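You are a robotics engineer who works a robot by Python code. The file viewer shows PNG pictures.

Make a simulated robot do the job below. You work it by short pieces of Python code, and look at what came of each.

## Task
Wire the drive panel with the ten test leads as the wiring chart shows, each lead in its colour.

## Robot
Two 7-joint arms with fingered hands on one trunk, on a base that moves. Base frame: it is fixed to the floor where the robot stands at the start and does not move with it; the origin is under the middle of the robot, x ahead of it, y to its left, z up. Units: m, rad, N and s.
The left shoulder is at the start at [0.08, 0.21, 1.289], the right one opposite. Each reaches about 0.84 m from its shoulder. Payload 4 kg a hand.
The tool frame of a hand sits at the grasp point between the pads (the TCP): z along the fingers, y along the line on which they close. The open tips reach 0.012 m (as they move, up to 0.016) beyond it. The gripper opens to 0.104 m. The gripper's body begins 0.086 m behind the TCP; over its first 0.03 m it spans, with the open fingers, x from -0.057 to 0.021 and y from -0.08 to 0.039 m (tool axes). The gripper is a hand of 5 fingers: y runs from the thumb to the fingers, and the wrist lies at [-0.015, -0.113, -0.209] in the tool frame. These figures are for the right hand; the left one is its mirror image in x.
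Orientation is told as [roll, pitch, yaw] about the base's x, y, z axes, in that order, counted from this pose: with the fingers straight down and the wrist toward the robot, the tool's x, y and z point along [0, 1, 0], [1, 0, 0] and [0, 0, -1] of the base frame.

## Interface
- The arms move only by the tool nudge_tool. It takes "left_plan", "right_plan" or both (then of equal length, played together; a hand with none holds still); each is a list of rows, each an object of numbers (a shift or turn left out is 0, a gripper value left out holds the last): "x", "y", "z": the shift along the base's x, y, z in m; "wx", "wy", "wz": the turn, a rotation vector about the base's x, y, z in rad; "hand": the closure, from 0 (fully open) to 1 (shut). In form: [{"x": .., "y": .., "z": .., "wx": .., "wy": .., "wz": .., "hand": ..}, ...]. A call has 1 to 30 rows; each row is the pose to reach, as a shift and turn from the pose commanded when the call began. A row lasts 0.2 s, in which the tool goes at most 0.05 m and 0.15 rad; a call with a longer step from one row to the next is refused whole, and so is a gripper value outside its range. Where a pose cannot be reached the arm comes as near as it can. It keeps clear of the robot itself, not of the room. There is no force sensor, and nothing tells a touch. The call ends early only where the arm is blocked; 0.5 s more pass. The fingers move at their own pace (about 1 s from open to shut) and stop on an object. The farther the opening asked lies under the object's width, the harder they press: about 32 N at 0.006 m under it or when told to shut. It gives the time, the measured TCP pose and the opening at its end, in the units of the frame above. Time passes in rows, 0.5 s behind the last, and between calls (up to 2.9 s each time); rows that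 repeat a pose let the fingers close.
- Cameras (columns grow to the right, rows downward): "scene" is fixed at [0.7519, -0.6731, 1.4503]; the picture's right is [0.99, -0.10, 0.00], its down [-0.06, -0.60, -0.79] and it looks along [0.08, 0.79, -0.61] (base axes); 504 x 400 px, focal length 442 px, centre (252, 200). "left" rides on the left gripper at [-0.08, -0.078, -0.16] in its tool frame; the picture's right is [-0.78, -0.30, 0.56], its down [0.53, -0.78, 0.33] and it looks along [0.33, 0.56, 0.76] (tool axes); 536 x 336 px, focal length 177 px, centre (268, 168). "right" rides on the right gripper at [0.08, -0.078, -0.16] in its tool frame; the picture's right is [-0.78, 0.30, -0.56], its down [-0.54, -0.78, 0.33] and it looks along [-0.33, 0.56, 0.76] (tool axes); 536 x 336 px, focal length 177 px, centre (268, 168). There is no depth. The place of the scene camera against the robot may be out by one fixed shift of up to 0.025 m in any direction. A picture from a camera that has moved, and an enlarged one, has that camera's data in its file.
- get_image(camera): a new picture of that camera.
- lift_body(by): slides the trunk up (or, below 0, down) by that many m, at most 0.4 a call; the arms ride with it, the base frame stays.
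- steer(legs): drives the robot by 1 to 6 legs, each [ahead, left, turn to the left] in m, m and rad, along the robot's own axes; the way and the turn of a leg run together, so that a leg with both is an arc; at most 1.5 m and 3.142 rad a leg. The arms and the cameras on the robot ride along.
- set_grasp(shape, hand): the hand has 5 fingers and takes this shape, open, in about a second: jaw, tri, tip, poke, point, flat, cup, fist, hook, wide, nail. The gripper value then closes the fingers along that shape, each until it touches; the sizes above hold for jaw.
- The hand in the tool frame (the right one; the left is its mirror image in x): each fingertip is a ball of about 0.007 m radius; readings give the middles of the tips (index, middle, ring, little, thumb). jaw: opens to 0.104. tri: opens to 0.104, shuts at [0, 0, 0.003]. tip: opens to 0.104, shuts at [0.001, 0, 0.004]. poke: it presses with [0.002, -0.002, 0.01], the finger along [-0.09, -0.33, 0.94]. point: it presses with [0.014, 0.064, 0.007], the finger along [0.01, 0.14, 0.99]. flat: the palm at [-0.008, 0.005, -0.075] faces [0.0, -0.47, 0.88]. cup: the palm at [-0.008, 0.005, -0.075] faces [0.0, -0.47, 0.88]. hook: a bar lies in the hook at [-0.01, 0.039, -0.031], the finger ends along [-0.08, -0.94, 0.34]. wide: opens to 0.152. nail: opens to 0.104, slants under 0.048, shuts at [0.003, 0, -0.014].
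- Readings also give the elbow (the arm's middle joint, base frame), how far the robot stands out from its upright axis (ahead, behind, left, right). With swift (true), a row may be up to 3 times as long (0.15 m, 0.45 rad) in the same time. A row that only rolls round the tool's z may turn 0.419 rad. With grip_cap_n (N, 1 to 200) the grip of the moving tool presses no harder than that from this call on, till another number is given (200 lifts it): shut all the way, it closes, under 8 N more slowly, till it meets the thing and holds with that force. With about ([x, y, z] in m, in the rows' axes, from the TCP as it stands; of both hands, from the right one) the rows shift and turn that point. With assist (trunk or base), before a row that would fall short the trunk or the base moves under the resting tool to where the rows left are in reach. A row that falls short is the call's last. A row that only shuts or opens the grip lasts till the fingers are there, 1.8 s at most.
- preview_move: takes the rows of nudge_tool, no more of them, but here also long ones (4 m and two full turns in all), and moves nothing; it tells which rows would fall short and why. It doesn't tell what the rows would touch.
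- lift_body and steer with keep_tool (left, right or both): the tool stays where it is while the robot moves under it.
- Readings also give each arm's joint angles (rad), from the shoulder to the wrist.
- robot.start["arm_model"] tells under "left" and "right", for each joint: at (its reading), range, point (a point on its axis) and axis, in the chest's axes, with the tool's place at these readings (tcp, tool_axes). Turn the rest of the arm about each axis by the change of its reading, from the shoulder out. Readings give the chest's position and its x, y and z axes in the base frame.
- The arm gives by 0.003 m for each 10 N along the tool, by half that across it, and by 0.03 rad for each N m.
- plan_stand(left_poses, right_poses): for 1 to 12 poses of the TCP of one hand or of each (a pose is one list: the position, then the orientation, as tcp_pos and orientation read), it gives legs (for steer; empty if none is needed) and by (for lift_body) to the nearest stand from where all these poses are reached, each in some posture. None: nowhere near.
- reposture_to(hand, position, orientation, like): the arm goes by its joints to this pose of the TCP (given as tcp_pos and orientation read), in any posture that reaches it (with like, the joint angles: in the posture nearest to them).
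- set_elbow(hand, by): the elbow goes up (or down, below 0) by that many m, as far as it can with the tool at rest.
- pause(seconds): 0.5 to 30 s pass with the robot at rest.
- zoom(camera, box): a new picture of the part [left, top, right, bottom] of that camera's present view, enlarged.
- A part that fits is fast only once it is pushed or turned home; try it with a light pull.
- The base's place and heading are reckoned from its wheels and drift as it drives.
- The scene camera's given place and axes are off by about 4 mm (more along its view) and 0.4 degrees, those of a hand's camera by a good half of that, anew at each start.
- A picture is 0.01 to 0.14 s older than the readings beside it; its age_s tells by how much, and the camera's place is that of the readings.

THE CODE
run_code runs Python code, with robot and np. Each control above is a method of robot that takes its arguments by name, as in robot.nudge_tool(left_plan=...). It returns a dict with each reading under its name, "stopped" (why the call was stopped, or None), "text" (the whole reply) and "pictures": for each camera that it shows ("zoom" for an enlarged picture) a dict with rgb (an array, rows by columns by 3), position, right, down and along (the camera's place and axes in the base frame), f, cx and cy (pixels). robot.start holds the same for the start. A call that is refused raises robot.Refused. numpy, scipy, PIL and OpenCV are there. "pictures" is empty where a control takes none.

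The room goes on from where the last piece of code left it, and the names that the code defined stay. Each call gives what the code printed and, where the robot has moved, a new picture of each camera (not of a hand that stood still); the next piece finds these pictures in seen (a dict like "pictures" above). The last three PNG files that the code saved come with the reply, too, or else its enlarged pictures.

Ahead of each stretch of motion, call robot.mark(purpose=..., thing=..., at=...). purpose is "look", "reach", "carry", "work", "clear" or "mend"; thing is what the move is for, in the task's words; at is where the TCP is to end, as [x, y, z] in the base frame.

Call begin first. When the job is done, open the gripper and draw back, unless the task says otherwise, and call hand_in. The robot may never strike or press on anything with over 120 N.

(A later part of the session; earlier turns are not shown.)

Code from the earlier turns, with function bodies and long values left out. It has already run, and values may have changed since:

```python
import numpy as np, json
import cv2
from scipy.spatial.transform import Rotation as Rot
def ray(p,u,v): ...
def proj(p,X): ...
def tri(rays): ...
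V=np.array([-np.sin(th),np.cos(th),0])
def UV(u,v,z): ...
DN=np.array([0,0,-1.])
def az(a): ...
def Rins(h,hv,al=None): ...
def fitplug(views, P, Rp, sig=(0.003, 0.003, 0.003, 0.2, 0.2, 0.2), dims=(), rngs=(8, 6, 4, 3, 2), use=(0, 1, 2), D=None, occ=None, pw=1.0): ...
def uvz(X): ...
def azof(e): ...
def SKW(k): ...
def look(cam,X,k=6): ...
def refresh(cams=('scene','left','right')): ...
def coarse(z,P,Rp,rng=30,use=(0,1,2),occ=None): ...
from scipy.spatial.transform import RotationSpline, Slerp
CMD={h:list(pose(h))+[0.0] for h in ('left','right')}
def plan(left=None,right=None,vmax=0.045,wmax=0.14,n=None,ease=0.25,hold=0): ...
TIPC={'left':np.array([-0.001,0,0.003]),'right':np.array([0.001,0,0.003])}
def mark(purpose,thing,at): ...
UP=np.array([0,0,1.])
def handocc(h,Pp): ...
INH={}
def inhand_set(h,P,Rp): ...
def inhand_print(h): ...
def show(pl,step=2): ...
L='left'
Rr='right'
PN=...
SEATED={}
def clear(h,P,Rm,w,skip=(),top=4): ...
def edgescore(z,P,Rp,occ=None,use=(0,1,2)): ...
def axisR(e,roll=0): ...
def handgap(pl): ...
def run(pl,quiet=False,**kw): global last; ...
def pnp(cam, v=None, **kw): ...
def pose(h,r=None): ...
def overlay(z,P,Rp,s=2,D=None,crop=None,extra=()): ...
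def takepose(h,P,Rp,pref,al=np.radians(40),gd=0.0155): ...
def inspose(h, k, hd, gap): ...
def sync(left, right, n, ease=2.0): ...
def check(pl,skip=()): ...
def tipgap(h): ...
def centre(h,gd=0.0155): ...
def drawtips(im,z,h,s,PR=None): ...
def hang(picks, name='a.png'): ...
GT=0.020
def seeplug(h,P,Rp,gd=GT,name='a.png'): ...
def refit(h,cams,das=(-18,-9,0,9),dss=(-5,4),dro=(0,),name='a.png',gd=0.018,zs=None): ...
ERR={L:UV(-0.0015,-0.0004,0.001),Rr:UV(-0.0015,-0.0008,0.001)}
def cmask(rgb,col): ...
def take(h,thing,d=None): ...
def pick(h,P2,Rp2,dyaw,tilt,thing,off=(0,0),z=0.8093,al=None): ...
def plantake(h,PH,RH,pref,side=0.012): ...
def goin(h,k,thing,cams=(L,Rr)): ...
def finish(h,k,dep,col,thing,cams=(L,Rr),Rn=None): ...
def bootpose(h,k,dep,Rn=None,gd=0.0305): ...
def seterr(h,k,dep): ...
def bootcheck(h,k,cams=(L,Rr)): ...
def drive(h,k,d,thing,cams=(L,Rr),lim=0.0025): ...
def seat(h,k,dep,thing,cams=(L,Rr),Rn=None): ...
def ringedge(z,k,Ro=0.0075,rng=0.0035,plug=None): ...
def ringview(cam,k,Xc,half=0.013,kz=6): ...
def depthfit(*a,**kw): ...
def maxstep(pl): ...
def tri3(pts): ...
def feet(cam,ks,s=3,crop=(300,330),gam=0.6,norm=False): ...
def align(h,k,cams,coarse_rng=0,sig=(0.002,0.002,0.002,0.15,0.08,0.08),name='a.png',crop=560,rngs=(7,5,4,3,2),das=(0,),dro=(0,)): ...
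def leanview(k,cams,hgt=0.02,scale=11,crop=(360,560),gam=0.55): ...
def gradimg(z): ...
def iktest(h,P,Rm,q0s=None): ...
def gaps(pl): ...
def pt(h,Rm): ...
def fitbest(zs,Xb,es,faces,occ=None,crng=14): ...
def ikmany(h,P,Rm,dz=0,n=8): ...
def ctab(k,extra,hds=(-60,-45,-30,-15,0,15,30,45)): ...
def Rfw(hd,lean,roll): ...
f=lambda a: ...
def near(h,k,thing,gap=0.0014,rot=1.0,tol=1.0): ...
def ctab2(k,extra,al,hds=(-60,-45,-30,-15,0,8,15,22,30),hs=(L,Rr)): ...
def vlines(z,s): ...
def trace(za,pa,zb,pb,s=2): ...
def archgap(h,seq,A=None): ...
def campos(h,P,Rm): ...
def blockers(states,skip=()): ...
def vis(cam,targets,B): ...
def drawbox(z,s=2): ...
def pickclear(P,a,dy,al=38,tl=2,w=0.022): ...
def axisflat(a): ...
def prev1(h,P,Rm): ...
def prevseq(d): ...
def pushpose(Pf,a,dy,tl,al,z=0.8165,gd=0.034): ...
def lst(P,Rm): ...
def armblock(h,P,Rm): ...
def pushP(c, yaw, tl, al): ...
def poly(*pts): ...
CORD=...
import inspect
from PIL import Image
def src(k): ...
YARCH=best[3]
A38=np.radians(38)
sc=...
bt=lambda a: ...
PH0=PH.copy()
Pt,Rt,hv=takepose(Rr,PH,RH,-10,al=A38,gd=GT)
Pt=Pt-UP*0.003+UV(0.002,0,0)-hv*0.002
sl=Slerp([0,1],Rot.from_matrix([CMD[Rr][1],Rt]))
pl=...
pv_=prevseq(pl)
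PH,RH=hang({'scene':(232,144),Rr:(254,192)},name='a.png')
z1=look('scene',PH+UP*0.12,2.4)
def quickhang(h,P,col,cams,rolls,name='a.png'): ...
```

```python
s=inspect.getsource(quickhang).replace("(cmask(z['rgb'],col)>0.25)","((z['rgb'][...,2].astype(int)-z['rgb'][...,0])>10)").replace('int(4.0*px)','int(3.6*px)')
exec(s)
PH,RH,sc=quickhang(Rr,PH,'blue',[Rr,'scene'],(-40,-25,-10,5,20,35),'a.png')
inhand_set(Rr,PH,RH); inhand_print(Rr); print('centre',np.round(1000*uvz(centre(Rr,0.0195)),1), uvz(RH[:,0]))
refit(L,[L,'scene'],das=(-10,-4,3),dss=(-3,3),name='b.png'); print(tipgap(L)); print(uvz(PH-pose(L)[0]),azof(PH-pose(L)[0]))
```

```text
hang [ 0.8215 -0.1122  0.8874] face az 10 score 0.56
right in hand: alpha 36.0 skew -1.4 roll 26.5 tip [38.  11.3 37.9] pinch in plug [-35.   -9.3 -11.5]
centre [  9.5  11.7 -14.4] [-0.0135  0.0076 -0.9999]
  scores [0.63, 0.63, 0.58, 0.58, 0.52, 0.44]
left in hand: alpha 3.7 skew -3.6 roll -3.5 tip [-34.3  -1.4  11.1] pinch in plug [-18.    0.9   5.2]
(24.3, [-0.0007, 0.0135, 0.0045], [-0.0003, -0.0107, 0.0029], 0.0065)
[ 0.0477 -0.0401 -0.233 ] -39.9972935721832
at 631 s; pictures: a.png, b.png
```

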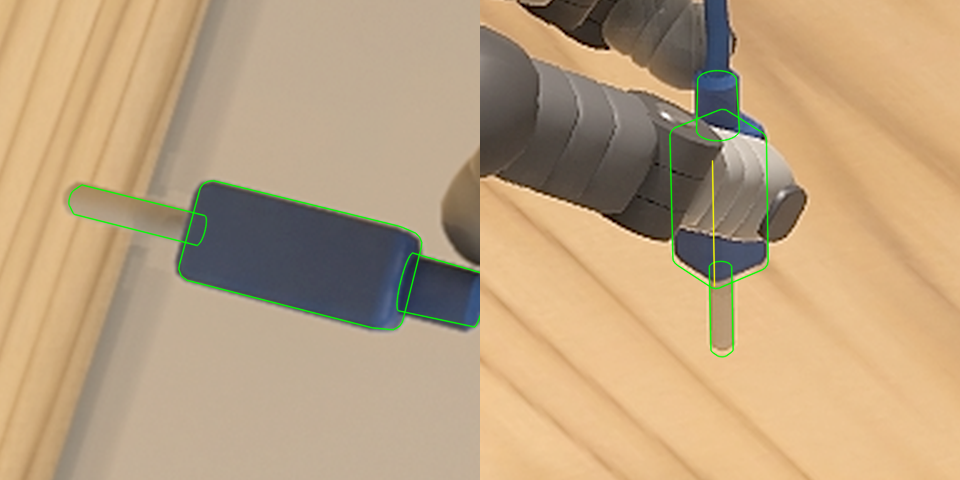

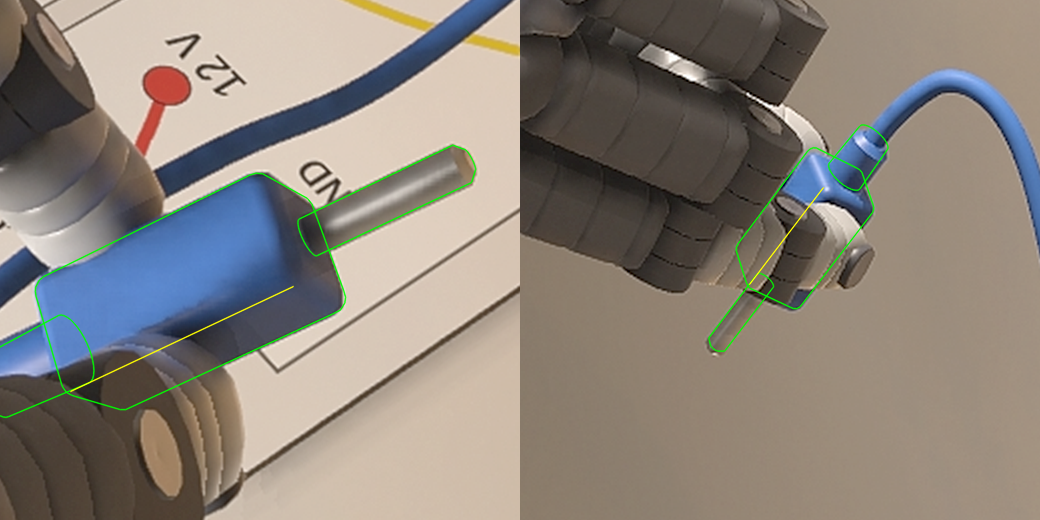

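```python
print(PN)
for k,extra in (('HD',[]),('HD',['CHD'])):
    for e in extra: SEATED[e]='x'
    for hd in (0,10,20,30,40):
        Pi,Ri=inspose(L,k,hd,-0.008); q,e_,m=ikmany(L,Pi,Ri,0,4)
        print(k,extra,hd,pt(L,Ri),uvz(Pi).round(3),clear(L,Pi,Ri,0.014,top=3),'ik',round(e_,4),round(m,2),'cam',uvz(campos(L,Pi,Ri)).round(3))
    for e in extra: del SEATED[e]
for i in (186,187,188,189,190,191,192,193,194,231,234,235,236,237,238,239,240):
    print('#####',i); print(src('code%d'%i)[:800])
```

```text
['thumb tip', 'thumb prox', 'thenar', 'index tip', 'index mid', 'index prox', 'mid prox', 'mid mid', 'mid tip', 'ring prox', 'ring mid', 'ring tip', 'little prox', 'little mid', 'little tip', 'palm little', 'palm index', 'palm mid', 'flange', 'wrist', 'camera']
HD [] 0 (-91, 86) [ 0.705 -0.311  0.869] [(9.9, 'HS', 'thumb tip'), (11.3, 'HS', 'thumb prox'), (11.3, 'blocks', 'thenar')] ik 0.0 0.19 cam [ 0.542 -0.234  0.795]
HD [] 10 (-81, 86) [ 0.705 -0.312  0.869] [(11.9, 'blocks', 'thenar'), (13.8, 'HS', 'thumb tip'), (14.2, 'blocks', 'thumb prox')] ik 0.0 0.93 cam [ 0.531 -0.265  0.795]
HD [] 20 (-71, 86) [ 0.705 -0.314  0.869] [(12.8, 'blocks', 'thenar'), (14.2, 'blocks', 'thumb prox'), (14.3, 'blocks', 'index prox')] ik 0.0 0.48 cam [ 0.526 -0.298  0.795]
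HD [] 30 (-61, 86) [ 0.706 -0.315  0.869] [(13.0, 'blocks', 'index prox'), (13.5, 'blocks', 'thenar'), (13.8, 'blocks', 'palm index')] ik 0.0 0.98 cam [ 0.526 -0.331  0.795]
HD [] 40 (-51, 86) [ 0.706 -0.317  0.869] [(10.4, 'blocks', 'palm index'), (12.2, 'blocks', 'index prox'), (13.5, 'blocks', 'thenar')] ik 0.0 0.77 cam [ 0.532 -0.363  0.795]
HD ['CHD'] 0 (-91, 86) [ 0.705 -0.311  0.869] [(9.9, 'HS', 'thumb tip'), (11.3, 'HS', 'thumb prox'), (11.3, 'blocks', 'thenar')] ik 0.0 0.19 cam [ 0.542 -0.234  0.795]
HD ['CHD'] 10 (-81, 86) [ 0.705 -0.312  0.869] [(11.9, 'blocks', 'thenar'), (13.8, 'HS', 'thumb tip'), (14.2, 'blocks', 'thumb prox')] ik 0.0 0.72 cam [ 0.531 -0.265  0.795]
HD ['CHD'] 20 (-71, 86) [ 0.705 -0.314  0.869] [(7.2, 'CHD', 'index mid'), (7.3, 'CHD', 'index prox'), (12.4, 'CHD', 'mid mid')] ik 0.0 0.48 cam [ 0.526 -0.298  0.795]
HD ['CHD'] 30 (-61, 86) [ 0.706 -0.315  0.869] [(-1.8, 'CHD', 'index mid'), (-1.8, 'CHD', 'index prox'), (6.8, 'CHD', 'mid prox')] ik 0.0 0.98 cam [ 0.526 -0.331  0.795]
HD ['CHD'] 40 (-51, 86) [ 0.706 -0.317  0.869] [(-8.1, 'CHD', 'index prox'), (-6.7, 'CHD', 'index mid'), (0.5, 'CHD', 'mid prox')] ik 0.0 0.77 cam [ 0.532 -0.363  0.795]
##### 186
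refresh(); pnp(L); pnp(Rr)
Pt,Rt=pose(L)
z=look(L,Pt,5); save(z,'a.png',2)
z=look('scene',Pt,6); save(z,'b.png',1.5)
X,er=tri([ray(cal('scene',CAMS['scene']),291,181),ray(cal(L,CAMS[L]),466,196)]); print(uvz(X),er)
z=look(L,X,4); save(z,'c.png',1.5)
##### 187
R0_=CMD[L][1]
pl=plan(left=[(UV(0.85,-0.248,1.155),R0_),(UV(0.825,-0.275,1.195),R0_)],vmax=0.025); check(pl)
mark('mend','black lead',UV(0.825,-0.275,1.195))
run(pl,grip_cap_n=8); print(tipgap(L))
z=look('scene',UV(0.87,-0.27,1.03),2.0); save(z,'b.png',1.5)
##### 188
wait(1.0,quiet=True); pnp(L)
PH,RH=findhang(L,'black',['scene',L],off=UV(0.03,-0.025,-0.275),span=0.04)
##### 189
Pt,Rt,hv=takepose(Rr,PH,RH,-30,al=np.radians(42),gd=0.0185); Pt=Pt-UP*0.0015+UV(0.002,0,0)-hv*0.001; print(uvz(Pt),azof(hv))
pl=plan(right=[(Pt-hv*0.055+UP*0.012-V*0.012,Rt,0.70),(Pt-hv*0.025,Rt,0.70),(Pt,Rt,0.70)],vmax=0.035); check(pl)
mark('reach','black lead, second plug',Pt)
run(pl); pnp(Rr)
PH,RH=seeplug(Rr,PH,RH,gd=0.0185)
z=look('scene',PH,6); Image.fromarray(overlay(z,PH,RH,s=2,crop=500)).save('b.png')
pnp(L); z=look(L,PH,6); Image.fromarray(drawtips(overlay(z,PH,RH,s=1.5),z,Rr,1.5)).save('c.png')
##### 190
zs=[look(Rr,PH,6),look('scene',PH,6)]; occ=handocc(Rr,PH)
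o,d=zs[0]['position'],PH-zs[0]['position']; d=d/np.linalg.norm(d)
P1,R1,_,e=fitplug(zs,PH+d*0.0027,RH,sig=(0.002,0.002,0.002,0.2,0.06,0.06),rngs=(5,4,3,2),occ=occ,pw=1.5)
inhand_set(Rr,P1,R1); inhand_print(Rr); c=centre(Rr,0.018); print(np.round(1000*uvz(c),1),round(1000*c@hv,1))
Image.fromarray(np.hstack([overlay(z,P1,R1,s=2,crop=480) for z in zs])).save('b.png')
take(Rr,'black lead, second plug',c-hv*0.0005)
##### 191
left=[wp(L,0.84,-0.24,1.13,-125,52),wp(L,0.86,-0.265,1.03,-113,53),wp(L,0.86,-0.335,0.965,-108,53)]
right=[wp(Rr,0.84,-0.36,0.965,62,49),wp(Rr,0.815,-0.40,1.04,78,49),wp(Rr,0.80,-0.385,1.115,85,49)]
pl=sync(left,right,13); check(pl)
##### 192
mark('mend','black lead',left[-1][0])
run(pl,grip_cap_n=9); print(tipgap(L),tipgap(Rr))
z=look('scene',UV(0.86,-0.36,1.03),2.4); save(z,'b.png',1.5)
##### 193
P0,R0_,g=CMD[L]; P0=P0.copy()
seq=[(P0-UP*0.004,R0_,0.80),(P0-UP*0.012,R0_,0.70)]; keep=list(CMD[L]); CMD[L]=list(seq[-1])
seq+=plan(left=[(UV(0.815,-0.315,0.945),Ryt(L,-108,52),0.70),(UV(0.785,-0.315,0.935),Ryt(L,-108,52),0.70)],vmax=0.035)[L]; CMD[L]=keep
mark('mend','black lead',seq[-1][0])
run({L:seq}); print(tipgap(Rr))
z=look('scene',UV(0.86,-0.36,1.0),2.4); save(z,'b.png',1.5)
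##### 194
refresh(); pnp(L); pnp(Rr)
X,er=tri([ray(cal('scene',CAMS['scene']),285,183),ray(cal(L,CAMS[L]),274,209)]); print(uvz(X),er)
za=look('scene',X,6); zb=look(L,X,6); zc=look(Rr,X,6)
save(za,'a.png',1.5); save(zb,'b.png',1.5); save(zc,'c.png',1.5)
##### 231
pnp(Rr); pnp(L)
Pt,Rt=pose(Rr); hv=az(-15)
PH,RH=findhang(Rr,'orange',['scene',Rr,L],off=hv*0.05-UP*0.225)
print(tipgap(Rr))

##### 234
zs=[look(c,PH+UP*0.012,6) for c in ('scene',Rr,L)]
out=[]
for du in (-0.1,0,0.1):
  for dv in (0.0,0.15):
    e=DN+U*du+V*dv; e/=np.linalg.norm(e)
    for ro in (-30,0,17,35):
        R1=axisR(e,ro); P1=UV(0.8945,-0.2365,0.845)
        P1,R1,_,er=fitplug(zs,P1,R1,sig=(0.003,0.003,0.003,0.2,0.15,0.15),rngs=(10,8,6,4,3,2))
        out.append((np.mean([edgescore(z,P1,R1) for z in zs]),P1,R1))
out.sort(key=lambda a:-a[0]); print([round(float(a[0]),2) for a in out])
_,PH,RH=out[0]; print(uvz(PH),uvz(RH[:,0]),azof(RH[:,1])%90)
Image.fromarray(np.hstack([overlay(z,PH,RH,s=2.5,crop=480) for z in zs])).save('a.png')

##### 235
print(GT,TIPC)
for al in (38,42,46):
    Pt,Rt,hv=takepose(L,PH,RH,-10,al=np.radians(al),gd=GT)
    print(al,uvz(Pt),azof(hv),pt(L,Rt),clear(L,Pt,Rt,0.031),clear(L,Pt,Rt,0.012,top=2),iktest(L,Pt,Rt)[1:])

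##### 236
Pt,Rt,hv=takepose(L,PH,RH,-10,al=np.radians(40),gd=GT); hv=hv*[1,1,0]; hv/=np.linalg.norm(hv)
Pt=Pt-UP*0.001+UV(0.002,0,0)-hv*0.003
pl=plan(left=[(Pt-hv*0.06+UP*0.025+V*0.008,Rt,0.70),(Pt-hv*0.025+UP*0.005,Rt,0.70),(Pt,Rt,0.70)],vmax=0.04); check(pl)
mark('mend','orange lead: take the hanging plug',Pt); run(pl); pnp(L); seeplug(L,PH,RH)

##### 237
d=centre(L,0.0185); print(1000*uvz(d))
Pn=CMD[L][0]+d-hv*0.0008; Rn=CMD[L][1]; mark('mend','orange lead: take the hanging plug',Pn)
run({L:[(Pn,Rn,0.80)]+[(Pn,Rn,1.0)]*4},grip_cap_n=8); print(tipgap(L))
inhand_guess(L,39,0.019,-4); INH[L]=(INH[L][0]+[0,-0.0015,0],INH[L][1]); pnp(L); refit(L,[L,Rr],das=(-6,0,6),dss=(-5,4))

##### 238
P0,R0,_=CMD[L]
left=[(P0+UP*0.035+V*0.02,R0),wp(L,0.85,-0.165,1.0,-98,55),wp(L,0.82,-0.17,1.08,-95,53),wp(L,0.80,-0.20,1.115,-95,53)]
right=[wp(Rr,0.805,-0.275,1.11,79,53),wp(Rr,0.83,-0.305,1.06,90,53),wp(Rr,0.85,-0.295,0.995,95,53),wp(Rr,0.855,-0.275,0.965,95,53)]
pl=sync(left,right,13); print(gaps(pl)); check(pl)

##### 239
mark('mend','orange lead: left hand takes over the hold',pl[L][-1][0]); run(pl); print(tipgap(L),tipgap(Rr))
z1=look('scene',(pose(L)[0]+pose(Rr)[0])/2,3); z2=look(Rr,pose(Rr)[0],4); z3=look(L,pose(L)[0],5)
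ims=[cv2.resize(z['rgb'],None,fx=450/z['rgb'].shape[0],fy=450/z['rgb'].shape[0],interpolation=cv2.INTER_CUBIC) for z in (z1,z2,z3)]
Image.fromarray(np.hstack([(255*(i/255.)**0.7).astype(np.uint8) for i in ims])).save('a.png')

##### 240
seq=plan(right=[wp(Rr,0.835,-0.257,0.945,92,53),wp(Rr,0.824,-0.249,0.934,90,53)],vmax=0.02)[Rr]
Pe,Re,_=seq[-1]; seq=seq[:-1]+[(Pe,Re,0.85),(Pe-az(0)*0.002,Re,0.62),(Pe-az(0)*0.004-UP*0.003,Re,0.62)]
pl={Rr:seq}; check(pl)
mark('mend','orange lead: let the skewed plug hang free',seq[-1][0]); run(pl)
at 631 s; pictures: none, as the robot has not moved
```

```python
hd=8; Rt=Rins(Rr,az(hd),A38)
Pt=PH+UP*0.0195-Rt@TIPC[Rr]-UP*0.0015+(CMD[Rr][0]-pose(Rr)[0])-az(hd)*0.0015; print(np.round(1000*uvz(Pt-CMD[Rr][0]),1))
P0,R0,_=CMD[Rr]; P0=P0.copy(); sl=Slerp([0,1],Rot.from_matrix([R0,Rt])); d=Pt-P0; dv=V*(d@V)
seq=[(P0+dv*a+(d-dv)*b,sl(c).as_matrix(),0.70) for a,b,c in ((0.4,0.1,0.2),(0.8,0.4,0.5),(1,0.8,0.8),(1,1,1))]
pl={Rr:seq}; pv_=prevseq(pl); print(pv_,maxstep(pl),handgap(pl),archgap(Rr,seq,YARCH),archgap(Rr,seq))
if 'every row' in pv_[0]:
    mark('reach','blue lead: hanging plug',Pt); run(pl)
    PH,RH,sc=quickhang(Rr,PH,'blue',[Rr,'scene'],(-40,-25,-10,5,20),'a.png')
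    inhand_set(Rr,PH,RH); inhand_print(Rr); d=centre(Rr,0.0195); print('centre',np.round(1000*uvz(d),1))
```

```text
[  7.8   9.6 -15.9]
['every row is in reach'] [(np.float64(0.007), 0.128)] 0.07 [125, 110, 86, 70] [86, 85, 83, 79]
right uvz [ 0.8189 -0.1131  0.9091] err mm [-2.7 -0.1  1.1] (read [-0.6 -1.6  1.4] ) mrad [-5.  2.  6.] w 0.0327 q [ 0.19  0.83 -1.35  1.51  0.43 -0.69 -0.7 ] elb [ 0.58 -0.53  1.  ]
t 632.0 chest z 1.2088 stopped None
  hang [ 0.8218 -0.1119  0.8887] face az 19 score 0.69
right in hand: alpha 37.7 skew 1.1 roll 10.8 tip [27.1  1.1 24.9] pinch in plug [-19.   -1.   -1.2]
centre [0.7 1.7 1.7]
at 632 s; pictures: scene, right, a.png
```

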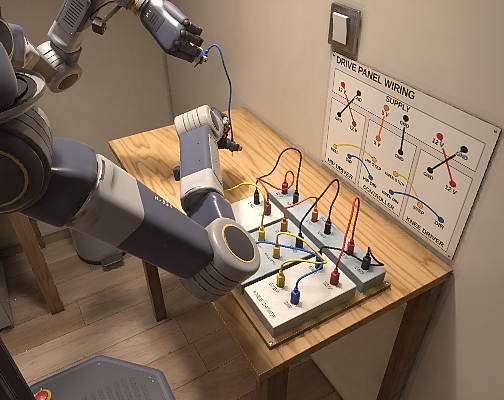

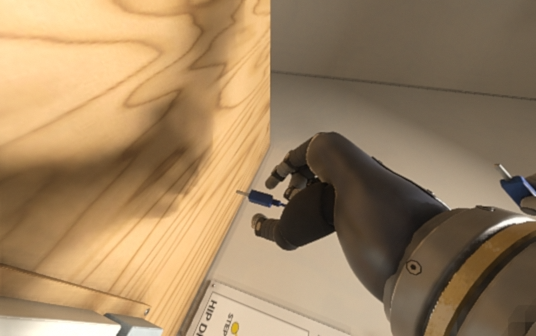

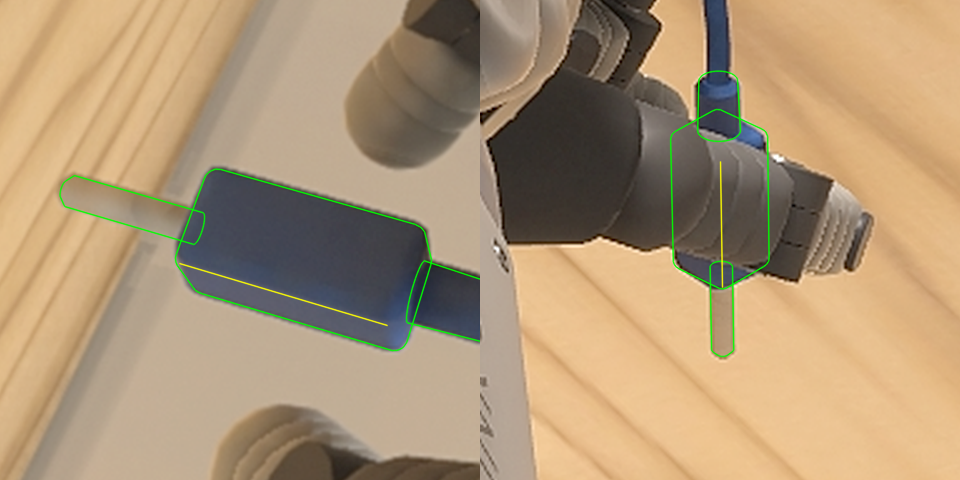

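```python
d=centre(Rr,0.0190)-az(8)*0.0008
take(Rr,'blue lead: hanging plug',d); refit(Rr,[Rr,'scene'],das=(-4,4),dss=(-4,3),name='b.png')
refit(L,[L,'scene'],das=(-6,0,6),dss=(-3,3),name='c.png'); print(tipgap(L))
```

```text
right uvz [ 0.819  -0.1096  0.9112] err mm [-2.5  1.8  2. ] (read [-1.3 -1.3  1.3] ) mrad [-7.  4.  5.] w 0.0093 q [ 0.18  0.83 -1.34  1.5   0.43 -0.7  -0.7 ] elb [ 0.59 -0.53  1.01]
t 634.6 chest z 1.2088 stopped None
(22.4, [0.0016, 0.0091, 0.0044], [-0.0004, -0.0131, 0.0018], 0.0093)
right in hand: alpha 36.0 skew -5.3 roll 8.2 tip [29.6 -5.1 24.3] pinch in plug [-19.8  -0.3  -0.1]
  rms 0.5 pin dir [-0.0269 -0.1017 -0.9945] tip [ 0.8204 -0.1146  0.8729]
  scores [0.65, 0.65, 0.65, 0.65]
right in hand: alpha 37.8 skew -4.6 roll 7.4 tip [28.7 -4.2 26.3] pinch in plug [-20.1  -0.6  -1.2]
  scores [0.58, 0.56, 0.56, 0.5, 0.48, 0.42]
left in hand: alpha -1.4 skew -2.7 roll 1.4 tip [-35.4  -0.9   7.5] pinch in plug [-18.3   1.    4.1]
(23.2, [-0.0007, 0.0135, 0.0045], [-0.0009, -0.0097, 0.004], 0.0067)
at 636 s; pictures: scene, right, a.png, b.png, c.png
```

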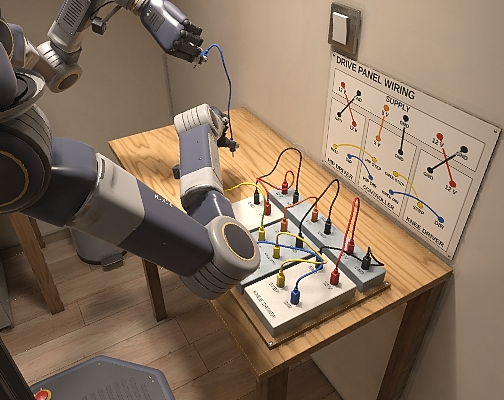

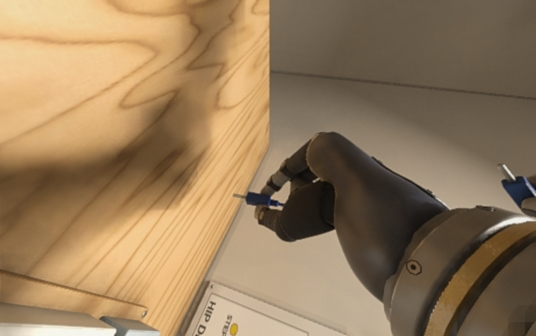

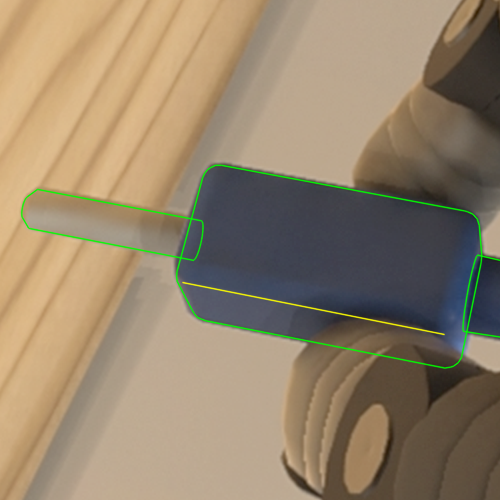

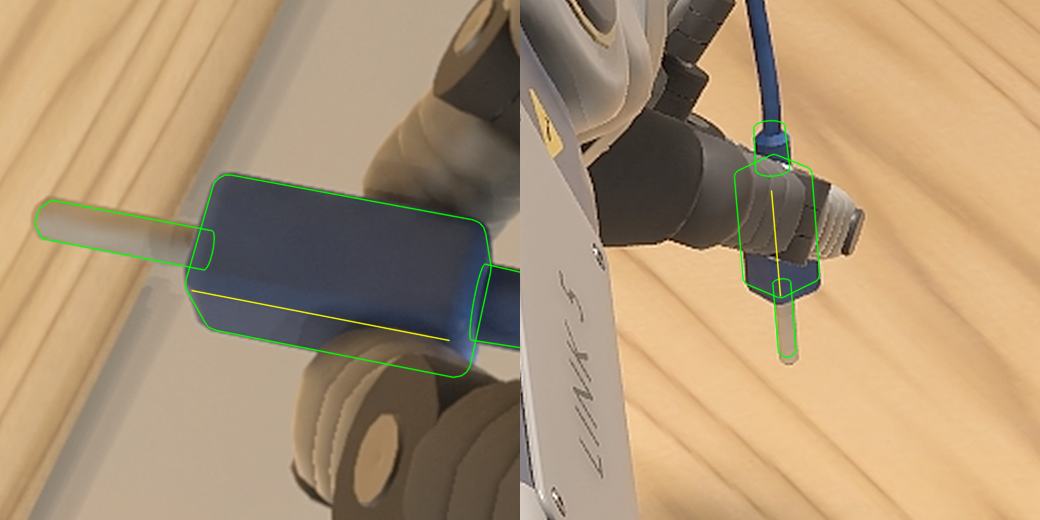

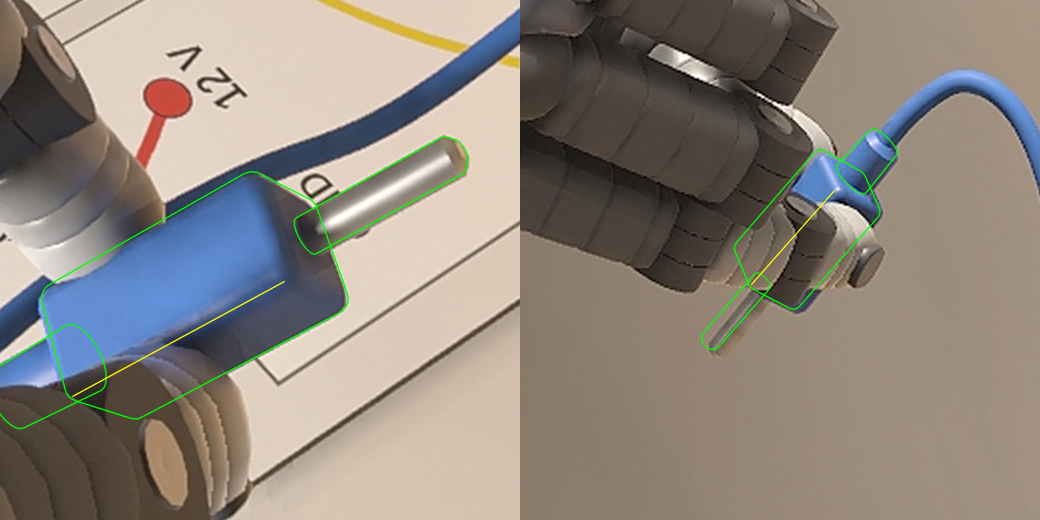

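```python
ERR[Rr]=UV(-0.0025,-0.0005,0.001)
X=SKW('CHD'); tg=[X,X+UP*0.008,X+UP*0.018,X+UP*0.026]; YR=np.full(len(YARCH),0.002)
for hr in (-25,-15,-5):
    Pi,Ri=inspose(Rr,'CHD',hr,0.005); Pi=Pi-ERR[Rr]; print('right',hr,uvz(Pi),pt(Rr,Ri),clear(Rr,Pi-UP*0.015,Ri,0.018,top=2),archgap(Rr,[(Pi,Ri,0.85)],YARCH),archgap(Rr,[(Pi,Ri,0.85)],CORD))
    res=[]; keep=list(CMD[Rr]); CMD[Rr]=[Pi,Ri,1]
    for u in (0.66,0.68,0.70,0.72,0.74,0.76):
      for v in (-0.26,-0.24,-0.225,-0.21):
        for zz in (0.895,0.915,0.94,0.97):
          for hd in (-55,-40,-25,-10,5,20):
            P=UV(u,v,zz); Rm=Rfw(hd,54,-90); dist=np.linalg.norm(P-Pi)
            if dist>0.172: continue
            g=handgap({L:[(P,Rm,1)]})
            if g<0.03: continue
            ag=archgap(L,[(P,Rm,0.88)],YARCH)[0]; cl=clear(L,P,Rm,0.012,top=1)[0][0]
            pin=min(np.linalg.norm(YARCH-(P+Rm@(INH[L][0]+INH[L][1][:,0]*s_)),axis=1).min() for s_ in (0.016,0,-0.02,-0.035))
            if ag<12 or cl<12 or pin<0.02: continue
            B=blockers({Rr:(Pi-UP*0.003,Ri,0.012),L:(P,Rm,0.012)}); B=(np.r_[B[0],YARCH],np.r_[B[1],YR]); c=campos(L,P,Rm); vv=vis(c,tg,B)
            res.append((round(float(vv[:2].min()),1),vv.round().tolist(),u,v,zz,hd,round(dist,3),g,ag,cl,'az',round(azof(c-X)),'el',round(np.degrees(np.arcsin((c-X)[2]/np.linalg.norm(c-X))))))
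    CMD[Rr]=keep; res.sort(key=lambda a:-a[0]); print('  right cam az',round(azof(campos(Rr,Pi,Ri)-X)))
    for r in res[:12]: print('  ',r)
```

```text
right -25 [ 0.6982 -0.3733  0.885 ] (65, 52) [(15.7, 'blocks', 'thumb tip'), (19.3, 'blocks', 'index tip')] [36] [33]
  right cam az 179
   (22.7, [28.0, 23.0, 14.0, 9.0], 0.7, -0.21, 0.895, -25, np.float64(0.164), 0.073, 41, 38.8, 'az', 112, 'el', 14)
   (22.7, [30.0, 23.0, 14.0, 9.0], 0.72, -0.225, 0.895, -25, np.float64(0.15), 0.059, 19, 21.2, 'az', 110, 'el', 15)
   (22.7, [30.0, 23.0, 14.0, 9.0], 0.72, -0.21, 0.895, -25, np.float64(0.165), 0.074, 32, 33.5, 'az', 109, 'el', 14)
   (22.6, [28.0, 23.0, 14.0, 9.0], 0.7, -0.24, 0.895, -25, np.float64(0.134), 0.043, 16, 16.6, 'az', 114, 'el', 15)
   (22.6, [28.0, 23.0, 14.0, 9.0], 0.7, -0.225, 0.895, -25, np.float64(0.149), 0.058, 27, 26.3, 'az', 113, 'el', 14)
   (22.6, [30.0, 23.0, 14.0, 9.0], 0.74, -0.21, 0.895, -10, np.float64(0.169), 0.07, 24, 28.9, 'az', 113, 'el', 15)
   (22.5, [30.0, 22.0, 14.0, 9.0], 0.68, -0.21, 0.895, -10, np.float64(0.165), 0.067, 49, 45.9, 'az', 123, 'el', 14)
   (22.5, [30.0, 22.0, 14.0, 9.0], 0.7, -0.21, 0.895, -10, np.float64(0.164), 0.067, 36, 35.7, 'az', 120, 'el', 15)
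   (22.5, [29.0, 22.0, 14.0, 9.0], 0.7, -0.21, 0.915, -25, np.float64(0.166), 0.073, 43, 48.5, 'az', 112, 'el', 17)
   (22.5, [30.0, 22.0, 14.0, 9.0], 0.72, -0.225, 0.895, -10, np.float64(0.15), 0.053, 12, 18.6, 'az', 118, 'el', 16)
   (22.5, [30.0, 23.0, 14.0, 9.0], 0.72, -0.21, 0.895, -10, np.float64(0.165), 0.068, 26, 28.2, 'az', 117, 'el', 15)
   (22.5, [29.0, 22.0, 14.0, 9.0], 0.74, -0.21, 0.895, -25, np.float64(0.169), 0.078, 29, 31.4, 'az', 105, 'el', 14)
right -15 [ 0.6979 -0.3738  0.885 ] (75, 52) [(15.7, 'blocks', 'thumb tip'), (19.3, 'blocks', 'index tip')] [39] [30]
  right cam az -171
   (22.9, [30.0, 23.0, 15.0, 9.0], 0.7, -0.21, 0.895, -10, np.float64(0.164), 0.071, 36, 35.7, 'az', 120, 'el', 15)
   (22.8, [28.0, 23.0, 14.0, 9.0], 0.66, -0.225, 0.895, -10, np.float64(0.154), 0.061, 55, 43.0, 'az', 128, 'el', 14)
   (22.8, [29.0, 23.0, 15.0, 9.0], 0.66, -0.21, 0.895, -10, np.float64(0.168), 0.076, 63, 45.9, 'az', 126, 'el', 14)
   (22.8, [30.0, 23.0, 15.0, 9.0], 0.68, -0.225, 0.895, -10, np.float64(0.15), 0.057, 38, 35.7, 'az', 125, 'el', 15)
   (22.8, [30.0, 23.0, 15.0, 9.0], 0.68, -0.21, 0.895, -10, np.float64(0.165), 0.072, 49, 45.9, 'az', 123, 'el', 14)
   (22.8, [30.0, 23.0, 15.0, 9.0], 0.7, -0.225, 0.895, -10, np.float64(0.149), 0.056, 24, 24.6, 'az', 121, 'el', 15)
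   (22.7, [27.0, 23.0, 14.0, 9.0], 0.66, -0.24, 0.895, -10, np.float64(0.139), 0.047, 49, 42.9, 'az', 129, 'el', 15)
   (22.7, [30.0, 23.0, 14.0, 9.0], 0.68, -0.24, 0.895, -10, np.float64(0.135), 0.043, 30, 28.4, 'az', 126, 'el', 15)
   (22.7, [30.0, 23.0, 14.0, 9.0], 0.7, -0.24, 0.895, -10, np.float64(0.134), 0.041, 13, 14.4, 'az', 123, 'el', 16)
   (22.7, [30.0, 23.0, 14.0, 9.0], 0.7, -0.21, 0.895, 5, np.float64(0.164), 0.063, 29, 30.6, 'az', 128, 'el', 16)
   (22.7, [30.0, 23.0, 14.0, 9.0], 0.72, -0.21, 0.895, 5, np.float64(0.166), 0.064, 21, 25.1, 'az', 125, 'el', 16)
   (22.6, [30.0, 23.0, 14.0, 9.0], 0.66, -0.21, 0.895, 5, np.float64(0.168), 0.068, 60, 46.1, 'az', 134, 'el', 15)
right -5 [ 0.6976 -0.3743  0.885 ] (85, 52) [(15.7, 'blocks', 'thumb tip'), (15.8, 'CKD', 'thumb prox')] [41] [25]
  right cam az -161
   (23.0, [30.0, 23.0, 15.0, 10.0], 0.66, -0.21, 0.895, 5, np.float64(0.169), 0.074, 60, 46.1, 'az', 134, 'el', 15)
   (23.0, [30.0, 23.0, 15.0, 10.0], 0.68, -0.225, 0.895, 5, np.float64(0.151), 0.055, 35, 33.6, 'az', 133, 'el', 16)
   (23.0, [30.0, 23.0, 15.0, 9.0], 0.68, -0.21, 0.895, 5, np.float64(0.166), 0.069, 44, 42.8, 'az', 131, 'el', 15)
   (22.9, [27.0, 23.0, 15.0, 9.0], 0.66, -0.24, 0.895, -10, np.float64(0.14), 0.051, 49, 42.9, 'az', 129, 'el', 15)
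   (22.9, [30.0, 23.0, 15.0, 9.0], 0.66, -0.24, 0.895, 5, np.float64(0.14), 0.045, 46, 42.9, 'az', 138, 'el', 15)
   (22.9, [30.0, 23.0, 15.0, 9.0], 0.66, -0.225, 0.895, 5, np.float64(0.154), 0.06, 52, 43.0, 'az', 136, 'el', 15)
   (22.9, [30.0, 23.0, 15.0, 9.0], 0.68, -0.24, 0.895, 5, np.float64(0.136), 0.04, 27, 25.7, 'az', 135, 'el', 16)
   (22.8, [28.0, 23.0, 15.0, 9.0], 0.66, -0.225, 0.895, -10, np.float64(0.154), 0.065, 55, 43.0, 'az', 128, 'el', 14)
   (22.8, [29.0, 23.0, 15.0, 9.0], 0.66, -0.21, 0.895, -10, np.float64(0.169), 0.079, 63, 45.9, 'az', 126, 'el', 14)
   (22.8, [30.0, 23.0, 15.0, 9.0], 0.66, -0.21, 0.895, 20, np.float64(0.169), 0.066, 53, 46.6, 'az', 142, 'el', 16)
   (22.8, [30.0, 23.0, 15.0, 9.0], 0.68, -0.21, 0.895, 20, np.float64(0.166), 0.062, 37, 37.1, 'az', 140, 'el', 17)
   (22.8, [30.0, 23.0, 15.0, 9.0], 0.7, -0.21, 0.895, 20, np.float64(0.165), 0.062, 24, 26.7, 'az', 137, 'el', 17)
at 636 s; pictures: none, as the robot has not moved
```

```python
Pi,Ri=inspose(Rr,'CHD',-15,0.0055); Pi=Pi-ERR[Rr]
Rm=Slerp([0,1],Rot.from_matrix([CMD[Rr][1],Ri]))([0.25,0.55,0.8,0.97]).as_matrix()
right=[(UV(0.745,-0.145,0.925),Rm[0]),(UV(0.672,-0.225,0.93),Rm[1]),(UV(0.668,-0.315,0.925),Rm[2]),(UV(0.692,-0.370,0.905),Rm[3]),(Pi,Ri)]
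left=[(UV(0.72,-0.065,1.098),Rfw(0,55,-112)),(UV(0.672,-0.10,1.05),Rfw(-8,55,-108)),(UV(0.668,-0.17,0.975),Rfw(-16,54,-100)),(UV(0.678,-0.216,0.93),Rfw(-21,54,-93)),(UV(0.68,-0.222,0.915),Rfw(-22,54,-90))]
pl=sync(left,right,20); print(gaps(pl)); check(pl); print(archgap(Rr,pl[Rr],YARCH),archgap(L,pl[L],YARCH)); show(pl,4)
```

```text
[0.083 0.079 0.074 0.069 0.065 0.063 0.061 0.06  0.061 0.063 0.066 0.068
 0.068 0.065 0.062 0.064 0.067 0.067 0.066 0.065]
left min margin 0.18 max err 0.0 max dq 0.15
right min margin 0.24 max err 0.0 max dq 0.24
hand gap 0.06
left tightest ((49.3, 'HS', 'index tip'), 19)
right tightest ((28.1, 'CKD', 'thumb tip'), 19)
tcp dist [0.216 0.203 0.192 0.184 0.176 0.17  0.159 0.153 0.157 0.156]
left max step 0.023 0.033
right max step 0.024 0.026
['every row is in reach']
[75, 90, 101, 93, 86, 79, 69, 65, 57, 50, 44, 43, 41, 41, 45, 47, 47, 42, 39, 38] [264, 264, 261, 258, 254, 249, 241, 231, 220, 207, 192, 173, 151, 130, 110, 88, 68, 53, 46, 45]
left min margin 0.18 max err 0.0 max dq 0.15
   [ 0.772 -0.074  1.117] [ 1.    1.14 -0.89  2.08  1.34 -1.48 -1.35  0.    0.49]
   [ 0.72  -0.065  1.098] [ 1.25  1.1  -0.98  2.22  1.5  -1.43 -1.45  0.    0.34]
   [ 0.676 -0.09   1.062] [ 1.4   0.91 -1.13  2.37  1.47 -1.42 -1.56  0.    0.2 ]
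   [ 0.669 -0.141  1.004] [ 1.52  0.73 -1.54  2.37  1.26 -1.25 -1.66  0.    0.2 ]
   [ 0.675 -0.207  0.942] [ 1.38  0.91 -1.95  2.22  1.09 -0.7  -1.52  0.    0.35]
   [ 0.68  -0.222  0.915] [ 1.27  1.03 -2.08  2.13  1.07 -0.42 -1.41  0.    0.44]
right min margin 0.24 max err 0.0 max dq 0.24
   [ 0.818 -0.112  0.91 ] [ 0.18  0.79 -1.3   1.51  0.4  -0.71 -0.72  0.    1.05]
   [ 0.744 -0.145  0.925] [ 0.26  0.43 -1.24  1.84  0.09 -0.93 -0.75  0.    0.72]
   [ 0.678 -0.207  0.93 ] [ 0.38 -0.25 -1.05  2.14 -0.05 -0.93 -1.29  0.    0.42]
   [ 0.669 -0.281  0.928] [ 0.07 -0.41 -0.52  2.29  0.13 -0.86 -1.46  0.    0.28]
   [ 0.685 -0.361  0.913] [-0.16 -0.46  0.    2.29  0.5  -0.81 -1.62  0.    0.28]
   [ 0.698 -0.374  0.886] [-0.3  -0.46  0.14  2.19  0.56 -0.7  -1.61  0.    0.38]
at 636 s; pictures: scene
```

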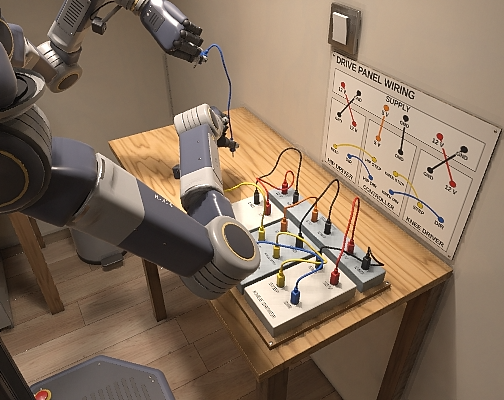

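```python
TH='blue lead plug into HIP DIR of controller'
mark('carry',TH,Pi); ok=run(pl); pnp(L); pnp(Rr); zs=align(Rr,'CHD',[Rr,L],coarse_rng=25,das=(-7,0,7)); print(tipgap(Rr),tipgap(L))
refit(L,[L],das=(-12,0,12,24),dss=(-3,3),name='b.png')
```

```text
left uvz [ 0.6784 -0.2215  0.917 ] err mm [-1.6  0.5  2. ] (read [ 1.1 -1.3  0.8] ) mrad [3. 1. 3.] w 0.0055 q [ 1.72  0.46 -2.06  2.13  1.07 -0.99 -1.87] elb [0.33 0.09 0.94]
right uvz [ 0.6943 -0.373   0.8861] err mm [-3.6  0.8  0.6] (read [-0.9  0.8  0.4] ) mrad [-1.  1. -1.] w 0.0082 q [ 1.57  0.89 -2.41  2.2  -0.3  -0.57 -0.08] elb [ 0.36 -0.71  1.04]
t 641.6 chest z 1.2087 stopped None
left 2 mean off mm [1.25 2.3 ] score 0.85
  pnp left 1 [-1.  -2.4 -0.1 -0.4  0.3 -0.7] px 0.01
right 1 mean off mm [-1.2  0.4] score 0.95
  pnp right 1 [ 0.9 -0.7  0.1 -0.1 -0.1 -0.2] px 0.01
  rings [('right', 0.66, 0.12), ('left', 0.74, 0.13)]
right in hand: alpha 36.5 skew -5.2 roll 4.5 tip [29.9 -5.6 23.9] pinch in plug [-19.8   0.2   0.7]
  score [0.57 0.74] tip-socket mm [-3.5 -0.5  5.6] tilt deg [-1.4 -0.3]
(22.4, [0.0016, 0.0091, 0.0044], [-0.0004, -0.0131, 0.0018], 0.0082) (23.2, [-0.0005, 0.0134, 0.0059], [-0.0009, -0.0097, 0.004], 0.0055)
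  scores [0.82, 0.81, 0.81, 0.76, 0.43, 0.41, 0.39, 0.38]
left in hand: alpha 6.4 skew -1.5 roll -2.0 tip [-35.1  -1.1  11.3] pinch in plug [-18.6   2.1   2.4]
at 642 s; pictures: scene, right, left, a.png, b.png
```

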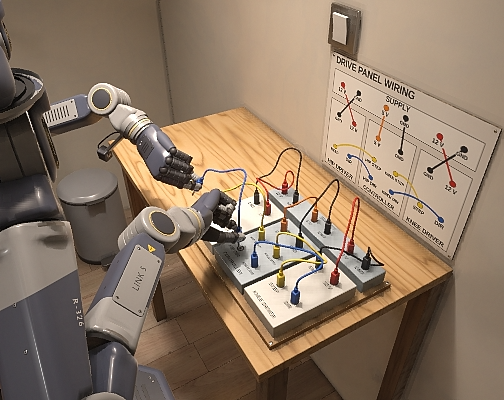

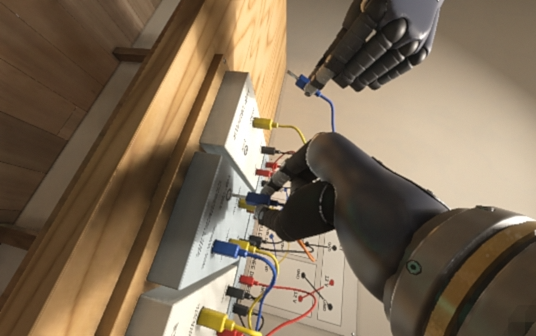

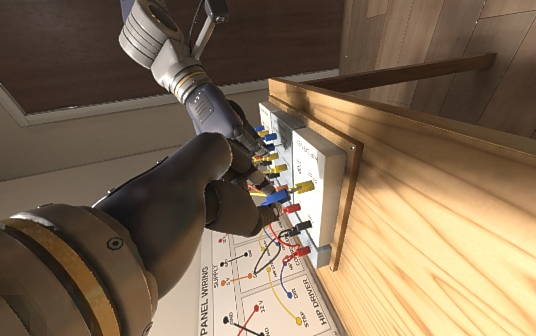

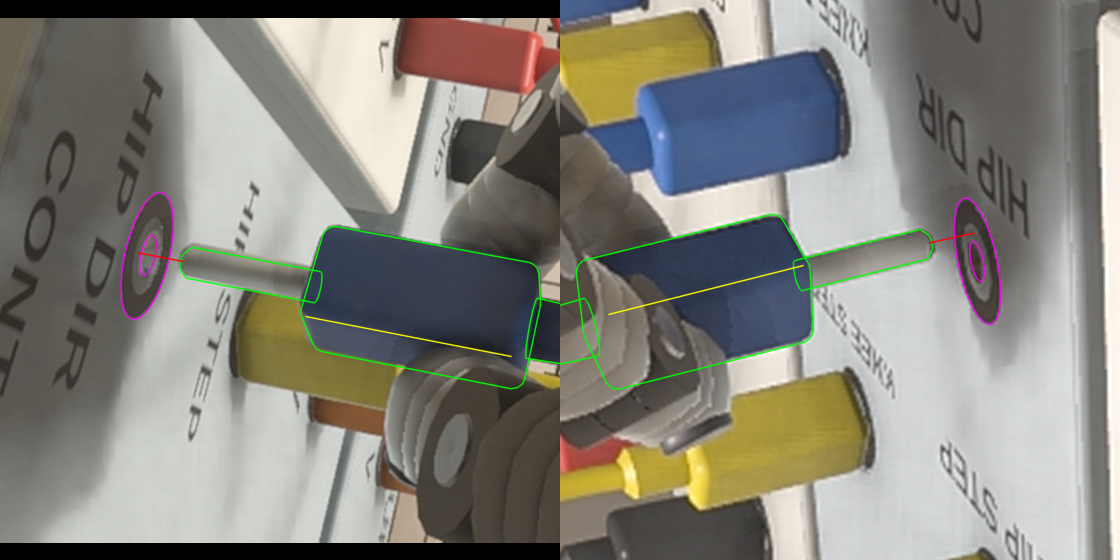

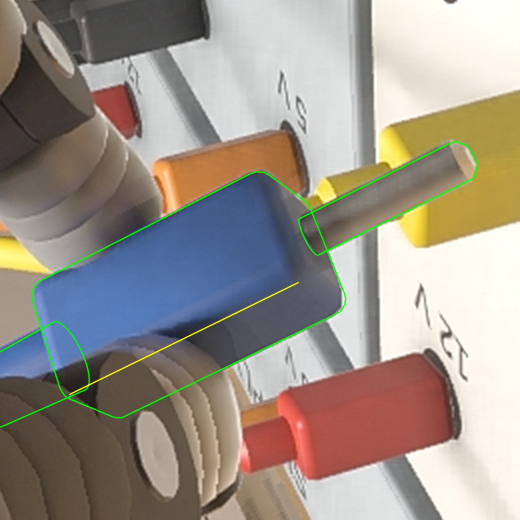

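```python
dep=near(Rr,'CHD',TH); print(dep)
```

```text
left 2 mean off mm [1.3 2.2] score 0.86
  pnp left 1 [-1.  -2.3 -0.1 -0.4  0.3 -0.7] px 0.01
right 1 mean off mm [1.2 0.9] score 0.94
  pnp right 1 [-0.3  0.1 -0.4 -0.   0.1  0.1] px 0.0
right uvz [ 0.6971 -0.3742  0.8827] err mm [-3.3 -0.7  1.4] (read [-1.  -0.3  0.7] ) mrad [-3.  3. -2.] w 0.0082 q [ 1.61  0.87 -2.44  2.17 -0.36 -0.53 -0.08] elb [ 0.35 -0.71  1.03]
t 642.7 chest z 1.2087 stopped None
  rings [('right', -0.92, 0.16), ('left', 0.76, 0.08)]
right in hand: alpha 36.1 skew -5.3 roll 4.9 tip [29.9 -5.  24.4] pinch in plug [-20.1  -0.4  -0. ]
  score [0.57 0.72] tip-socket mm [ 0.2 -0.1  1.8] tilt deg [-0.6 -0. ]
left 2 mean off mm [ 1.7  -0.45] score 0.85
  pnp left 1 [-0.5 -0.4 -0.5 -0.   0.3 -0.2] px 0.01
right 2 mean off mm [-0.1 -0.3] score 0.83
  pnp right 1 [-0.1  0.1  0.   0.   0.   0. ] px 0.0
right uvz [ 0.6973 -0.3743  0.877 ] err mm [-3.  -0.9  1. ] (read [-2.  -0.1  0.9] ) mrad [-1.  3. -2.] w 0.0082 q [ 1.61  0.87 -2.45  2.15 -0.4  -0.52 -0.04] elb [ 0.34 -0.71  1.03]
t 644.0 chest z 1.2097 stopped None
  rings [('right', 0.71, 0.21), ('left', 0.78, 0.2)]
right in hand: alpha 36.8 skew -4.9 roll 5.1 tip [29.6 -5.  23.9] pinch in plug [-20.3  -0.4   0.9]
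  score [0.54 0.6 ] tip-socket mm [ 0.2 -0.  -3.4] tilt deg [0.2 0.3]
right uvz [ 0.697  -0.3723  0.8703] err mm [-3.4  1.   2.3] (read [-0.3 -0.2  1.9] ) mrad [0. 2. 0.] w 0.0066 q [ 1.62  0.86 -2.46  2.13 -0.42 -0.5  -0.03] elb [ 0.35 -0.7   1.02]
t 645.1 chest z 1.2097 stopped None
left 2 mean off mm [ 1.95 -0.6 ] score 0.85
  pnp left 1 [-0.5 -0.4 -0.6 -0.   0.3 -0.2] px 0.01
  pnp right 0 [0. 0. 0. 0. 0. 0.] px None
  rings [('right', 0.69, 1.26), ('left', 0.76, 0.13)]
right in hand: alpha 35.4 skew -7.2 roll 5.2 tip [28.1 -6.9 23.8] pinch in plug [-19.5   1.1  -0.8]
  score [0.47 0.4 ] tip-socket mm [ 0.1 -0.1 -9. ] tilt deg [-1.7 -1.5]
(20.4, [-0.0001, 0.0087, 0.0038], [-0.0004, -0.0115, 0.0013], 0.0066)
0.009000634060556494
at 645 s; pictures: scene, right, a.png
```

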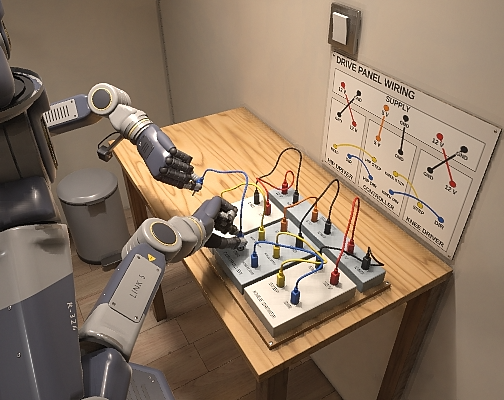

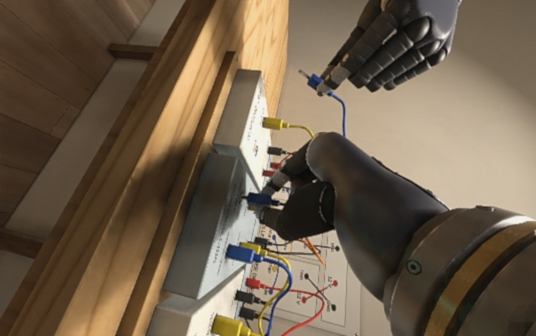

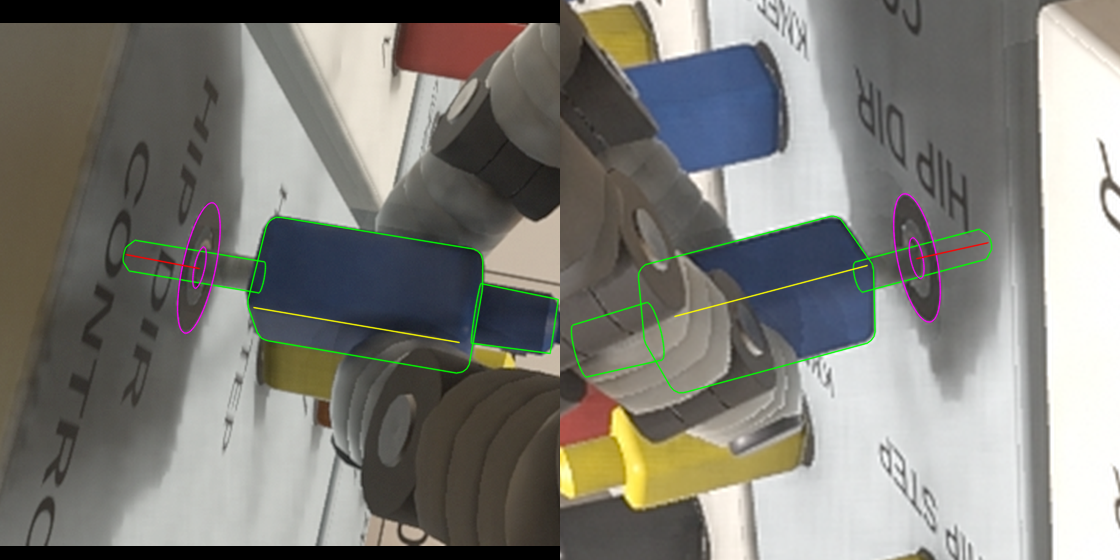

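```python
ERR[Rr]=UV(-0.0022,-0.0008,0)
d=finish(Rr,'CHD',dep,'blue',TH,Rn=Rins(Rr,az(-15),A38))
Image.fromarray(np.hstack([feet(Rr,['CHD','CKD'],norm=True),feet(L,['CHD','HS'],norm=True)])).save('b.png')
```

```text
ERR [-2.6  0.2  1. ]
right uvz [ 0.6949 -0.3728  0.883 ] err mm [-4.2  1.   1.2] (read [-1.5  0.7  1. ] ) mrad [1. 3. 1.] w 0.002 q [ 1.44  0.92 -2.37  2.2  -0.27 -0.7  -0.08] elb [ 0.39 -0.71  1.04]
t 649.1 chest z 1.2082 stopped None
left 2 mean off mm [ 1.9 -0.6] score 0.86
  pnp left 1 [-0.5 -0.4 -0.6 -0.   0.3 -0.2] px 0.01
right 2 mean off mm [-1.95  0.35] score 0.86
  pnp right 1 [ 1.4 -1.   0.3 -0.1 -0.2 -0.2] px 0.01
(18.8, [0.001, 0.0074, 0.0052], [-0.0001, -0.0112, 0.0026], 0.002)
  depth mm 9.1 lateral [ 0.4 -0.2] tilt [-1.5 -0.1] face az 80 score 0.67
right in hand: alpha 36.8 skew -0.6 roll 5.3 tip [37.8 -1.4 33.4] pinch in plug [-31.3  -0.8  -1.3]
  boot grip: gap 18.8 fore/aft mm -1.9 up mm -0.5
right uvz [ 0.6925 -0.3715  0.8707] err mm [-5.5  3.2  6.7] (read [-2.2  1.3  7. ] ) mrad [ 7. -2.  3.] w 0.0006 q [ 1.48  0.9  -2.41  2.16 -0.33 -0.65 -0.06] elb [ 0.38 -0.71  1.03]
t 650.8 chest z 1.2076 stopped None
left 1 mean off mm [-1.6  1.3] score 0.95
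  pnp left 1 [ 0.  -0.4  0.6 -0.2 -0.2 -0.1] px 0.01
right 1 mean off mm [-1.7  0.2] score 0.94
  pnp right 1 [ 1.1 -0.8  0.2 -0.  -0.1 -0.2] px 0.01
  depth mm 15.9 lateral [ 0.3 -0.2] tilt [-0.4 -0.3] face az 86 score 0.65
right in hand: alpha 37.5 skew -0.8 roll 10.6 tip [31.7 -2.4 32.2] pinch in plug [-27.3   0.4  -1.8]
(19.3, [0.001, 0.0074, 0.0052], [-0.0046, -0.0109, 0.0031], 0.0006)
right uvz [ 0.6958 -0.3709  0.8726] err mm [-2.2  3.8 -0.8] (read [-1.7  2.7  0.4] ) mrad [1. 6. 1.] w 0.0022 q [ 1.46  0.91 -2.39  2.18 -0.3  -0.67 -0.06] elb [ 0.39 -0.71  1.04]
t 652.9 chest z 1.2085 stopped None
left 1 mean off mm [-0.4  2.3] score 0.94
  pnp left 1 [-0.6 -1.6  0.4 -0.4  0.  -0.5] px 0.01
right 1 mean off mm [-2.4 -0.2] score 0.94
  pnp right 1 [ 1.4 -0.9  0.4 -0.  -0.1 -0.2] px 0.01
  depth mm 16.0 lateral [ 0.5 -0.3] tilt [-0.5  0.6] face az 87 score 0.51
right in hand: alpha 37.7 skew 0.3 roll 12.2 tip [35.2 -3.4 31.4] pinch in plug [-28.1   2.1   0.4]
(20.8, [0.0019, 0.0085, 0.0058], [-0.0017, -0.0117, 0.0025], 0.0022)
HELD
at 653 s; pictures: scene, right, a.png, b.png
```

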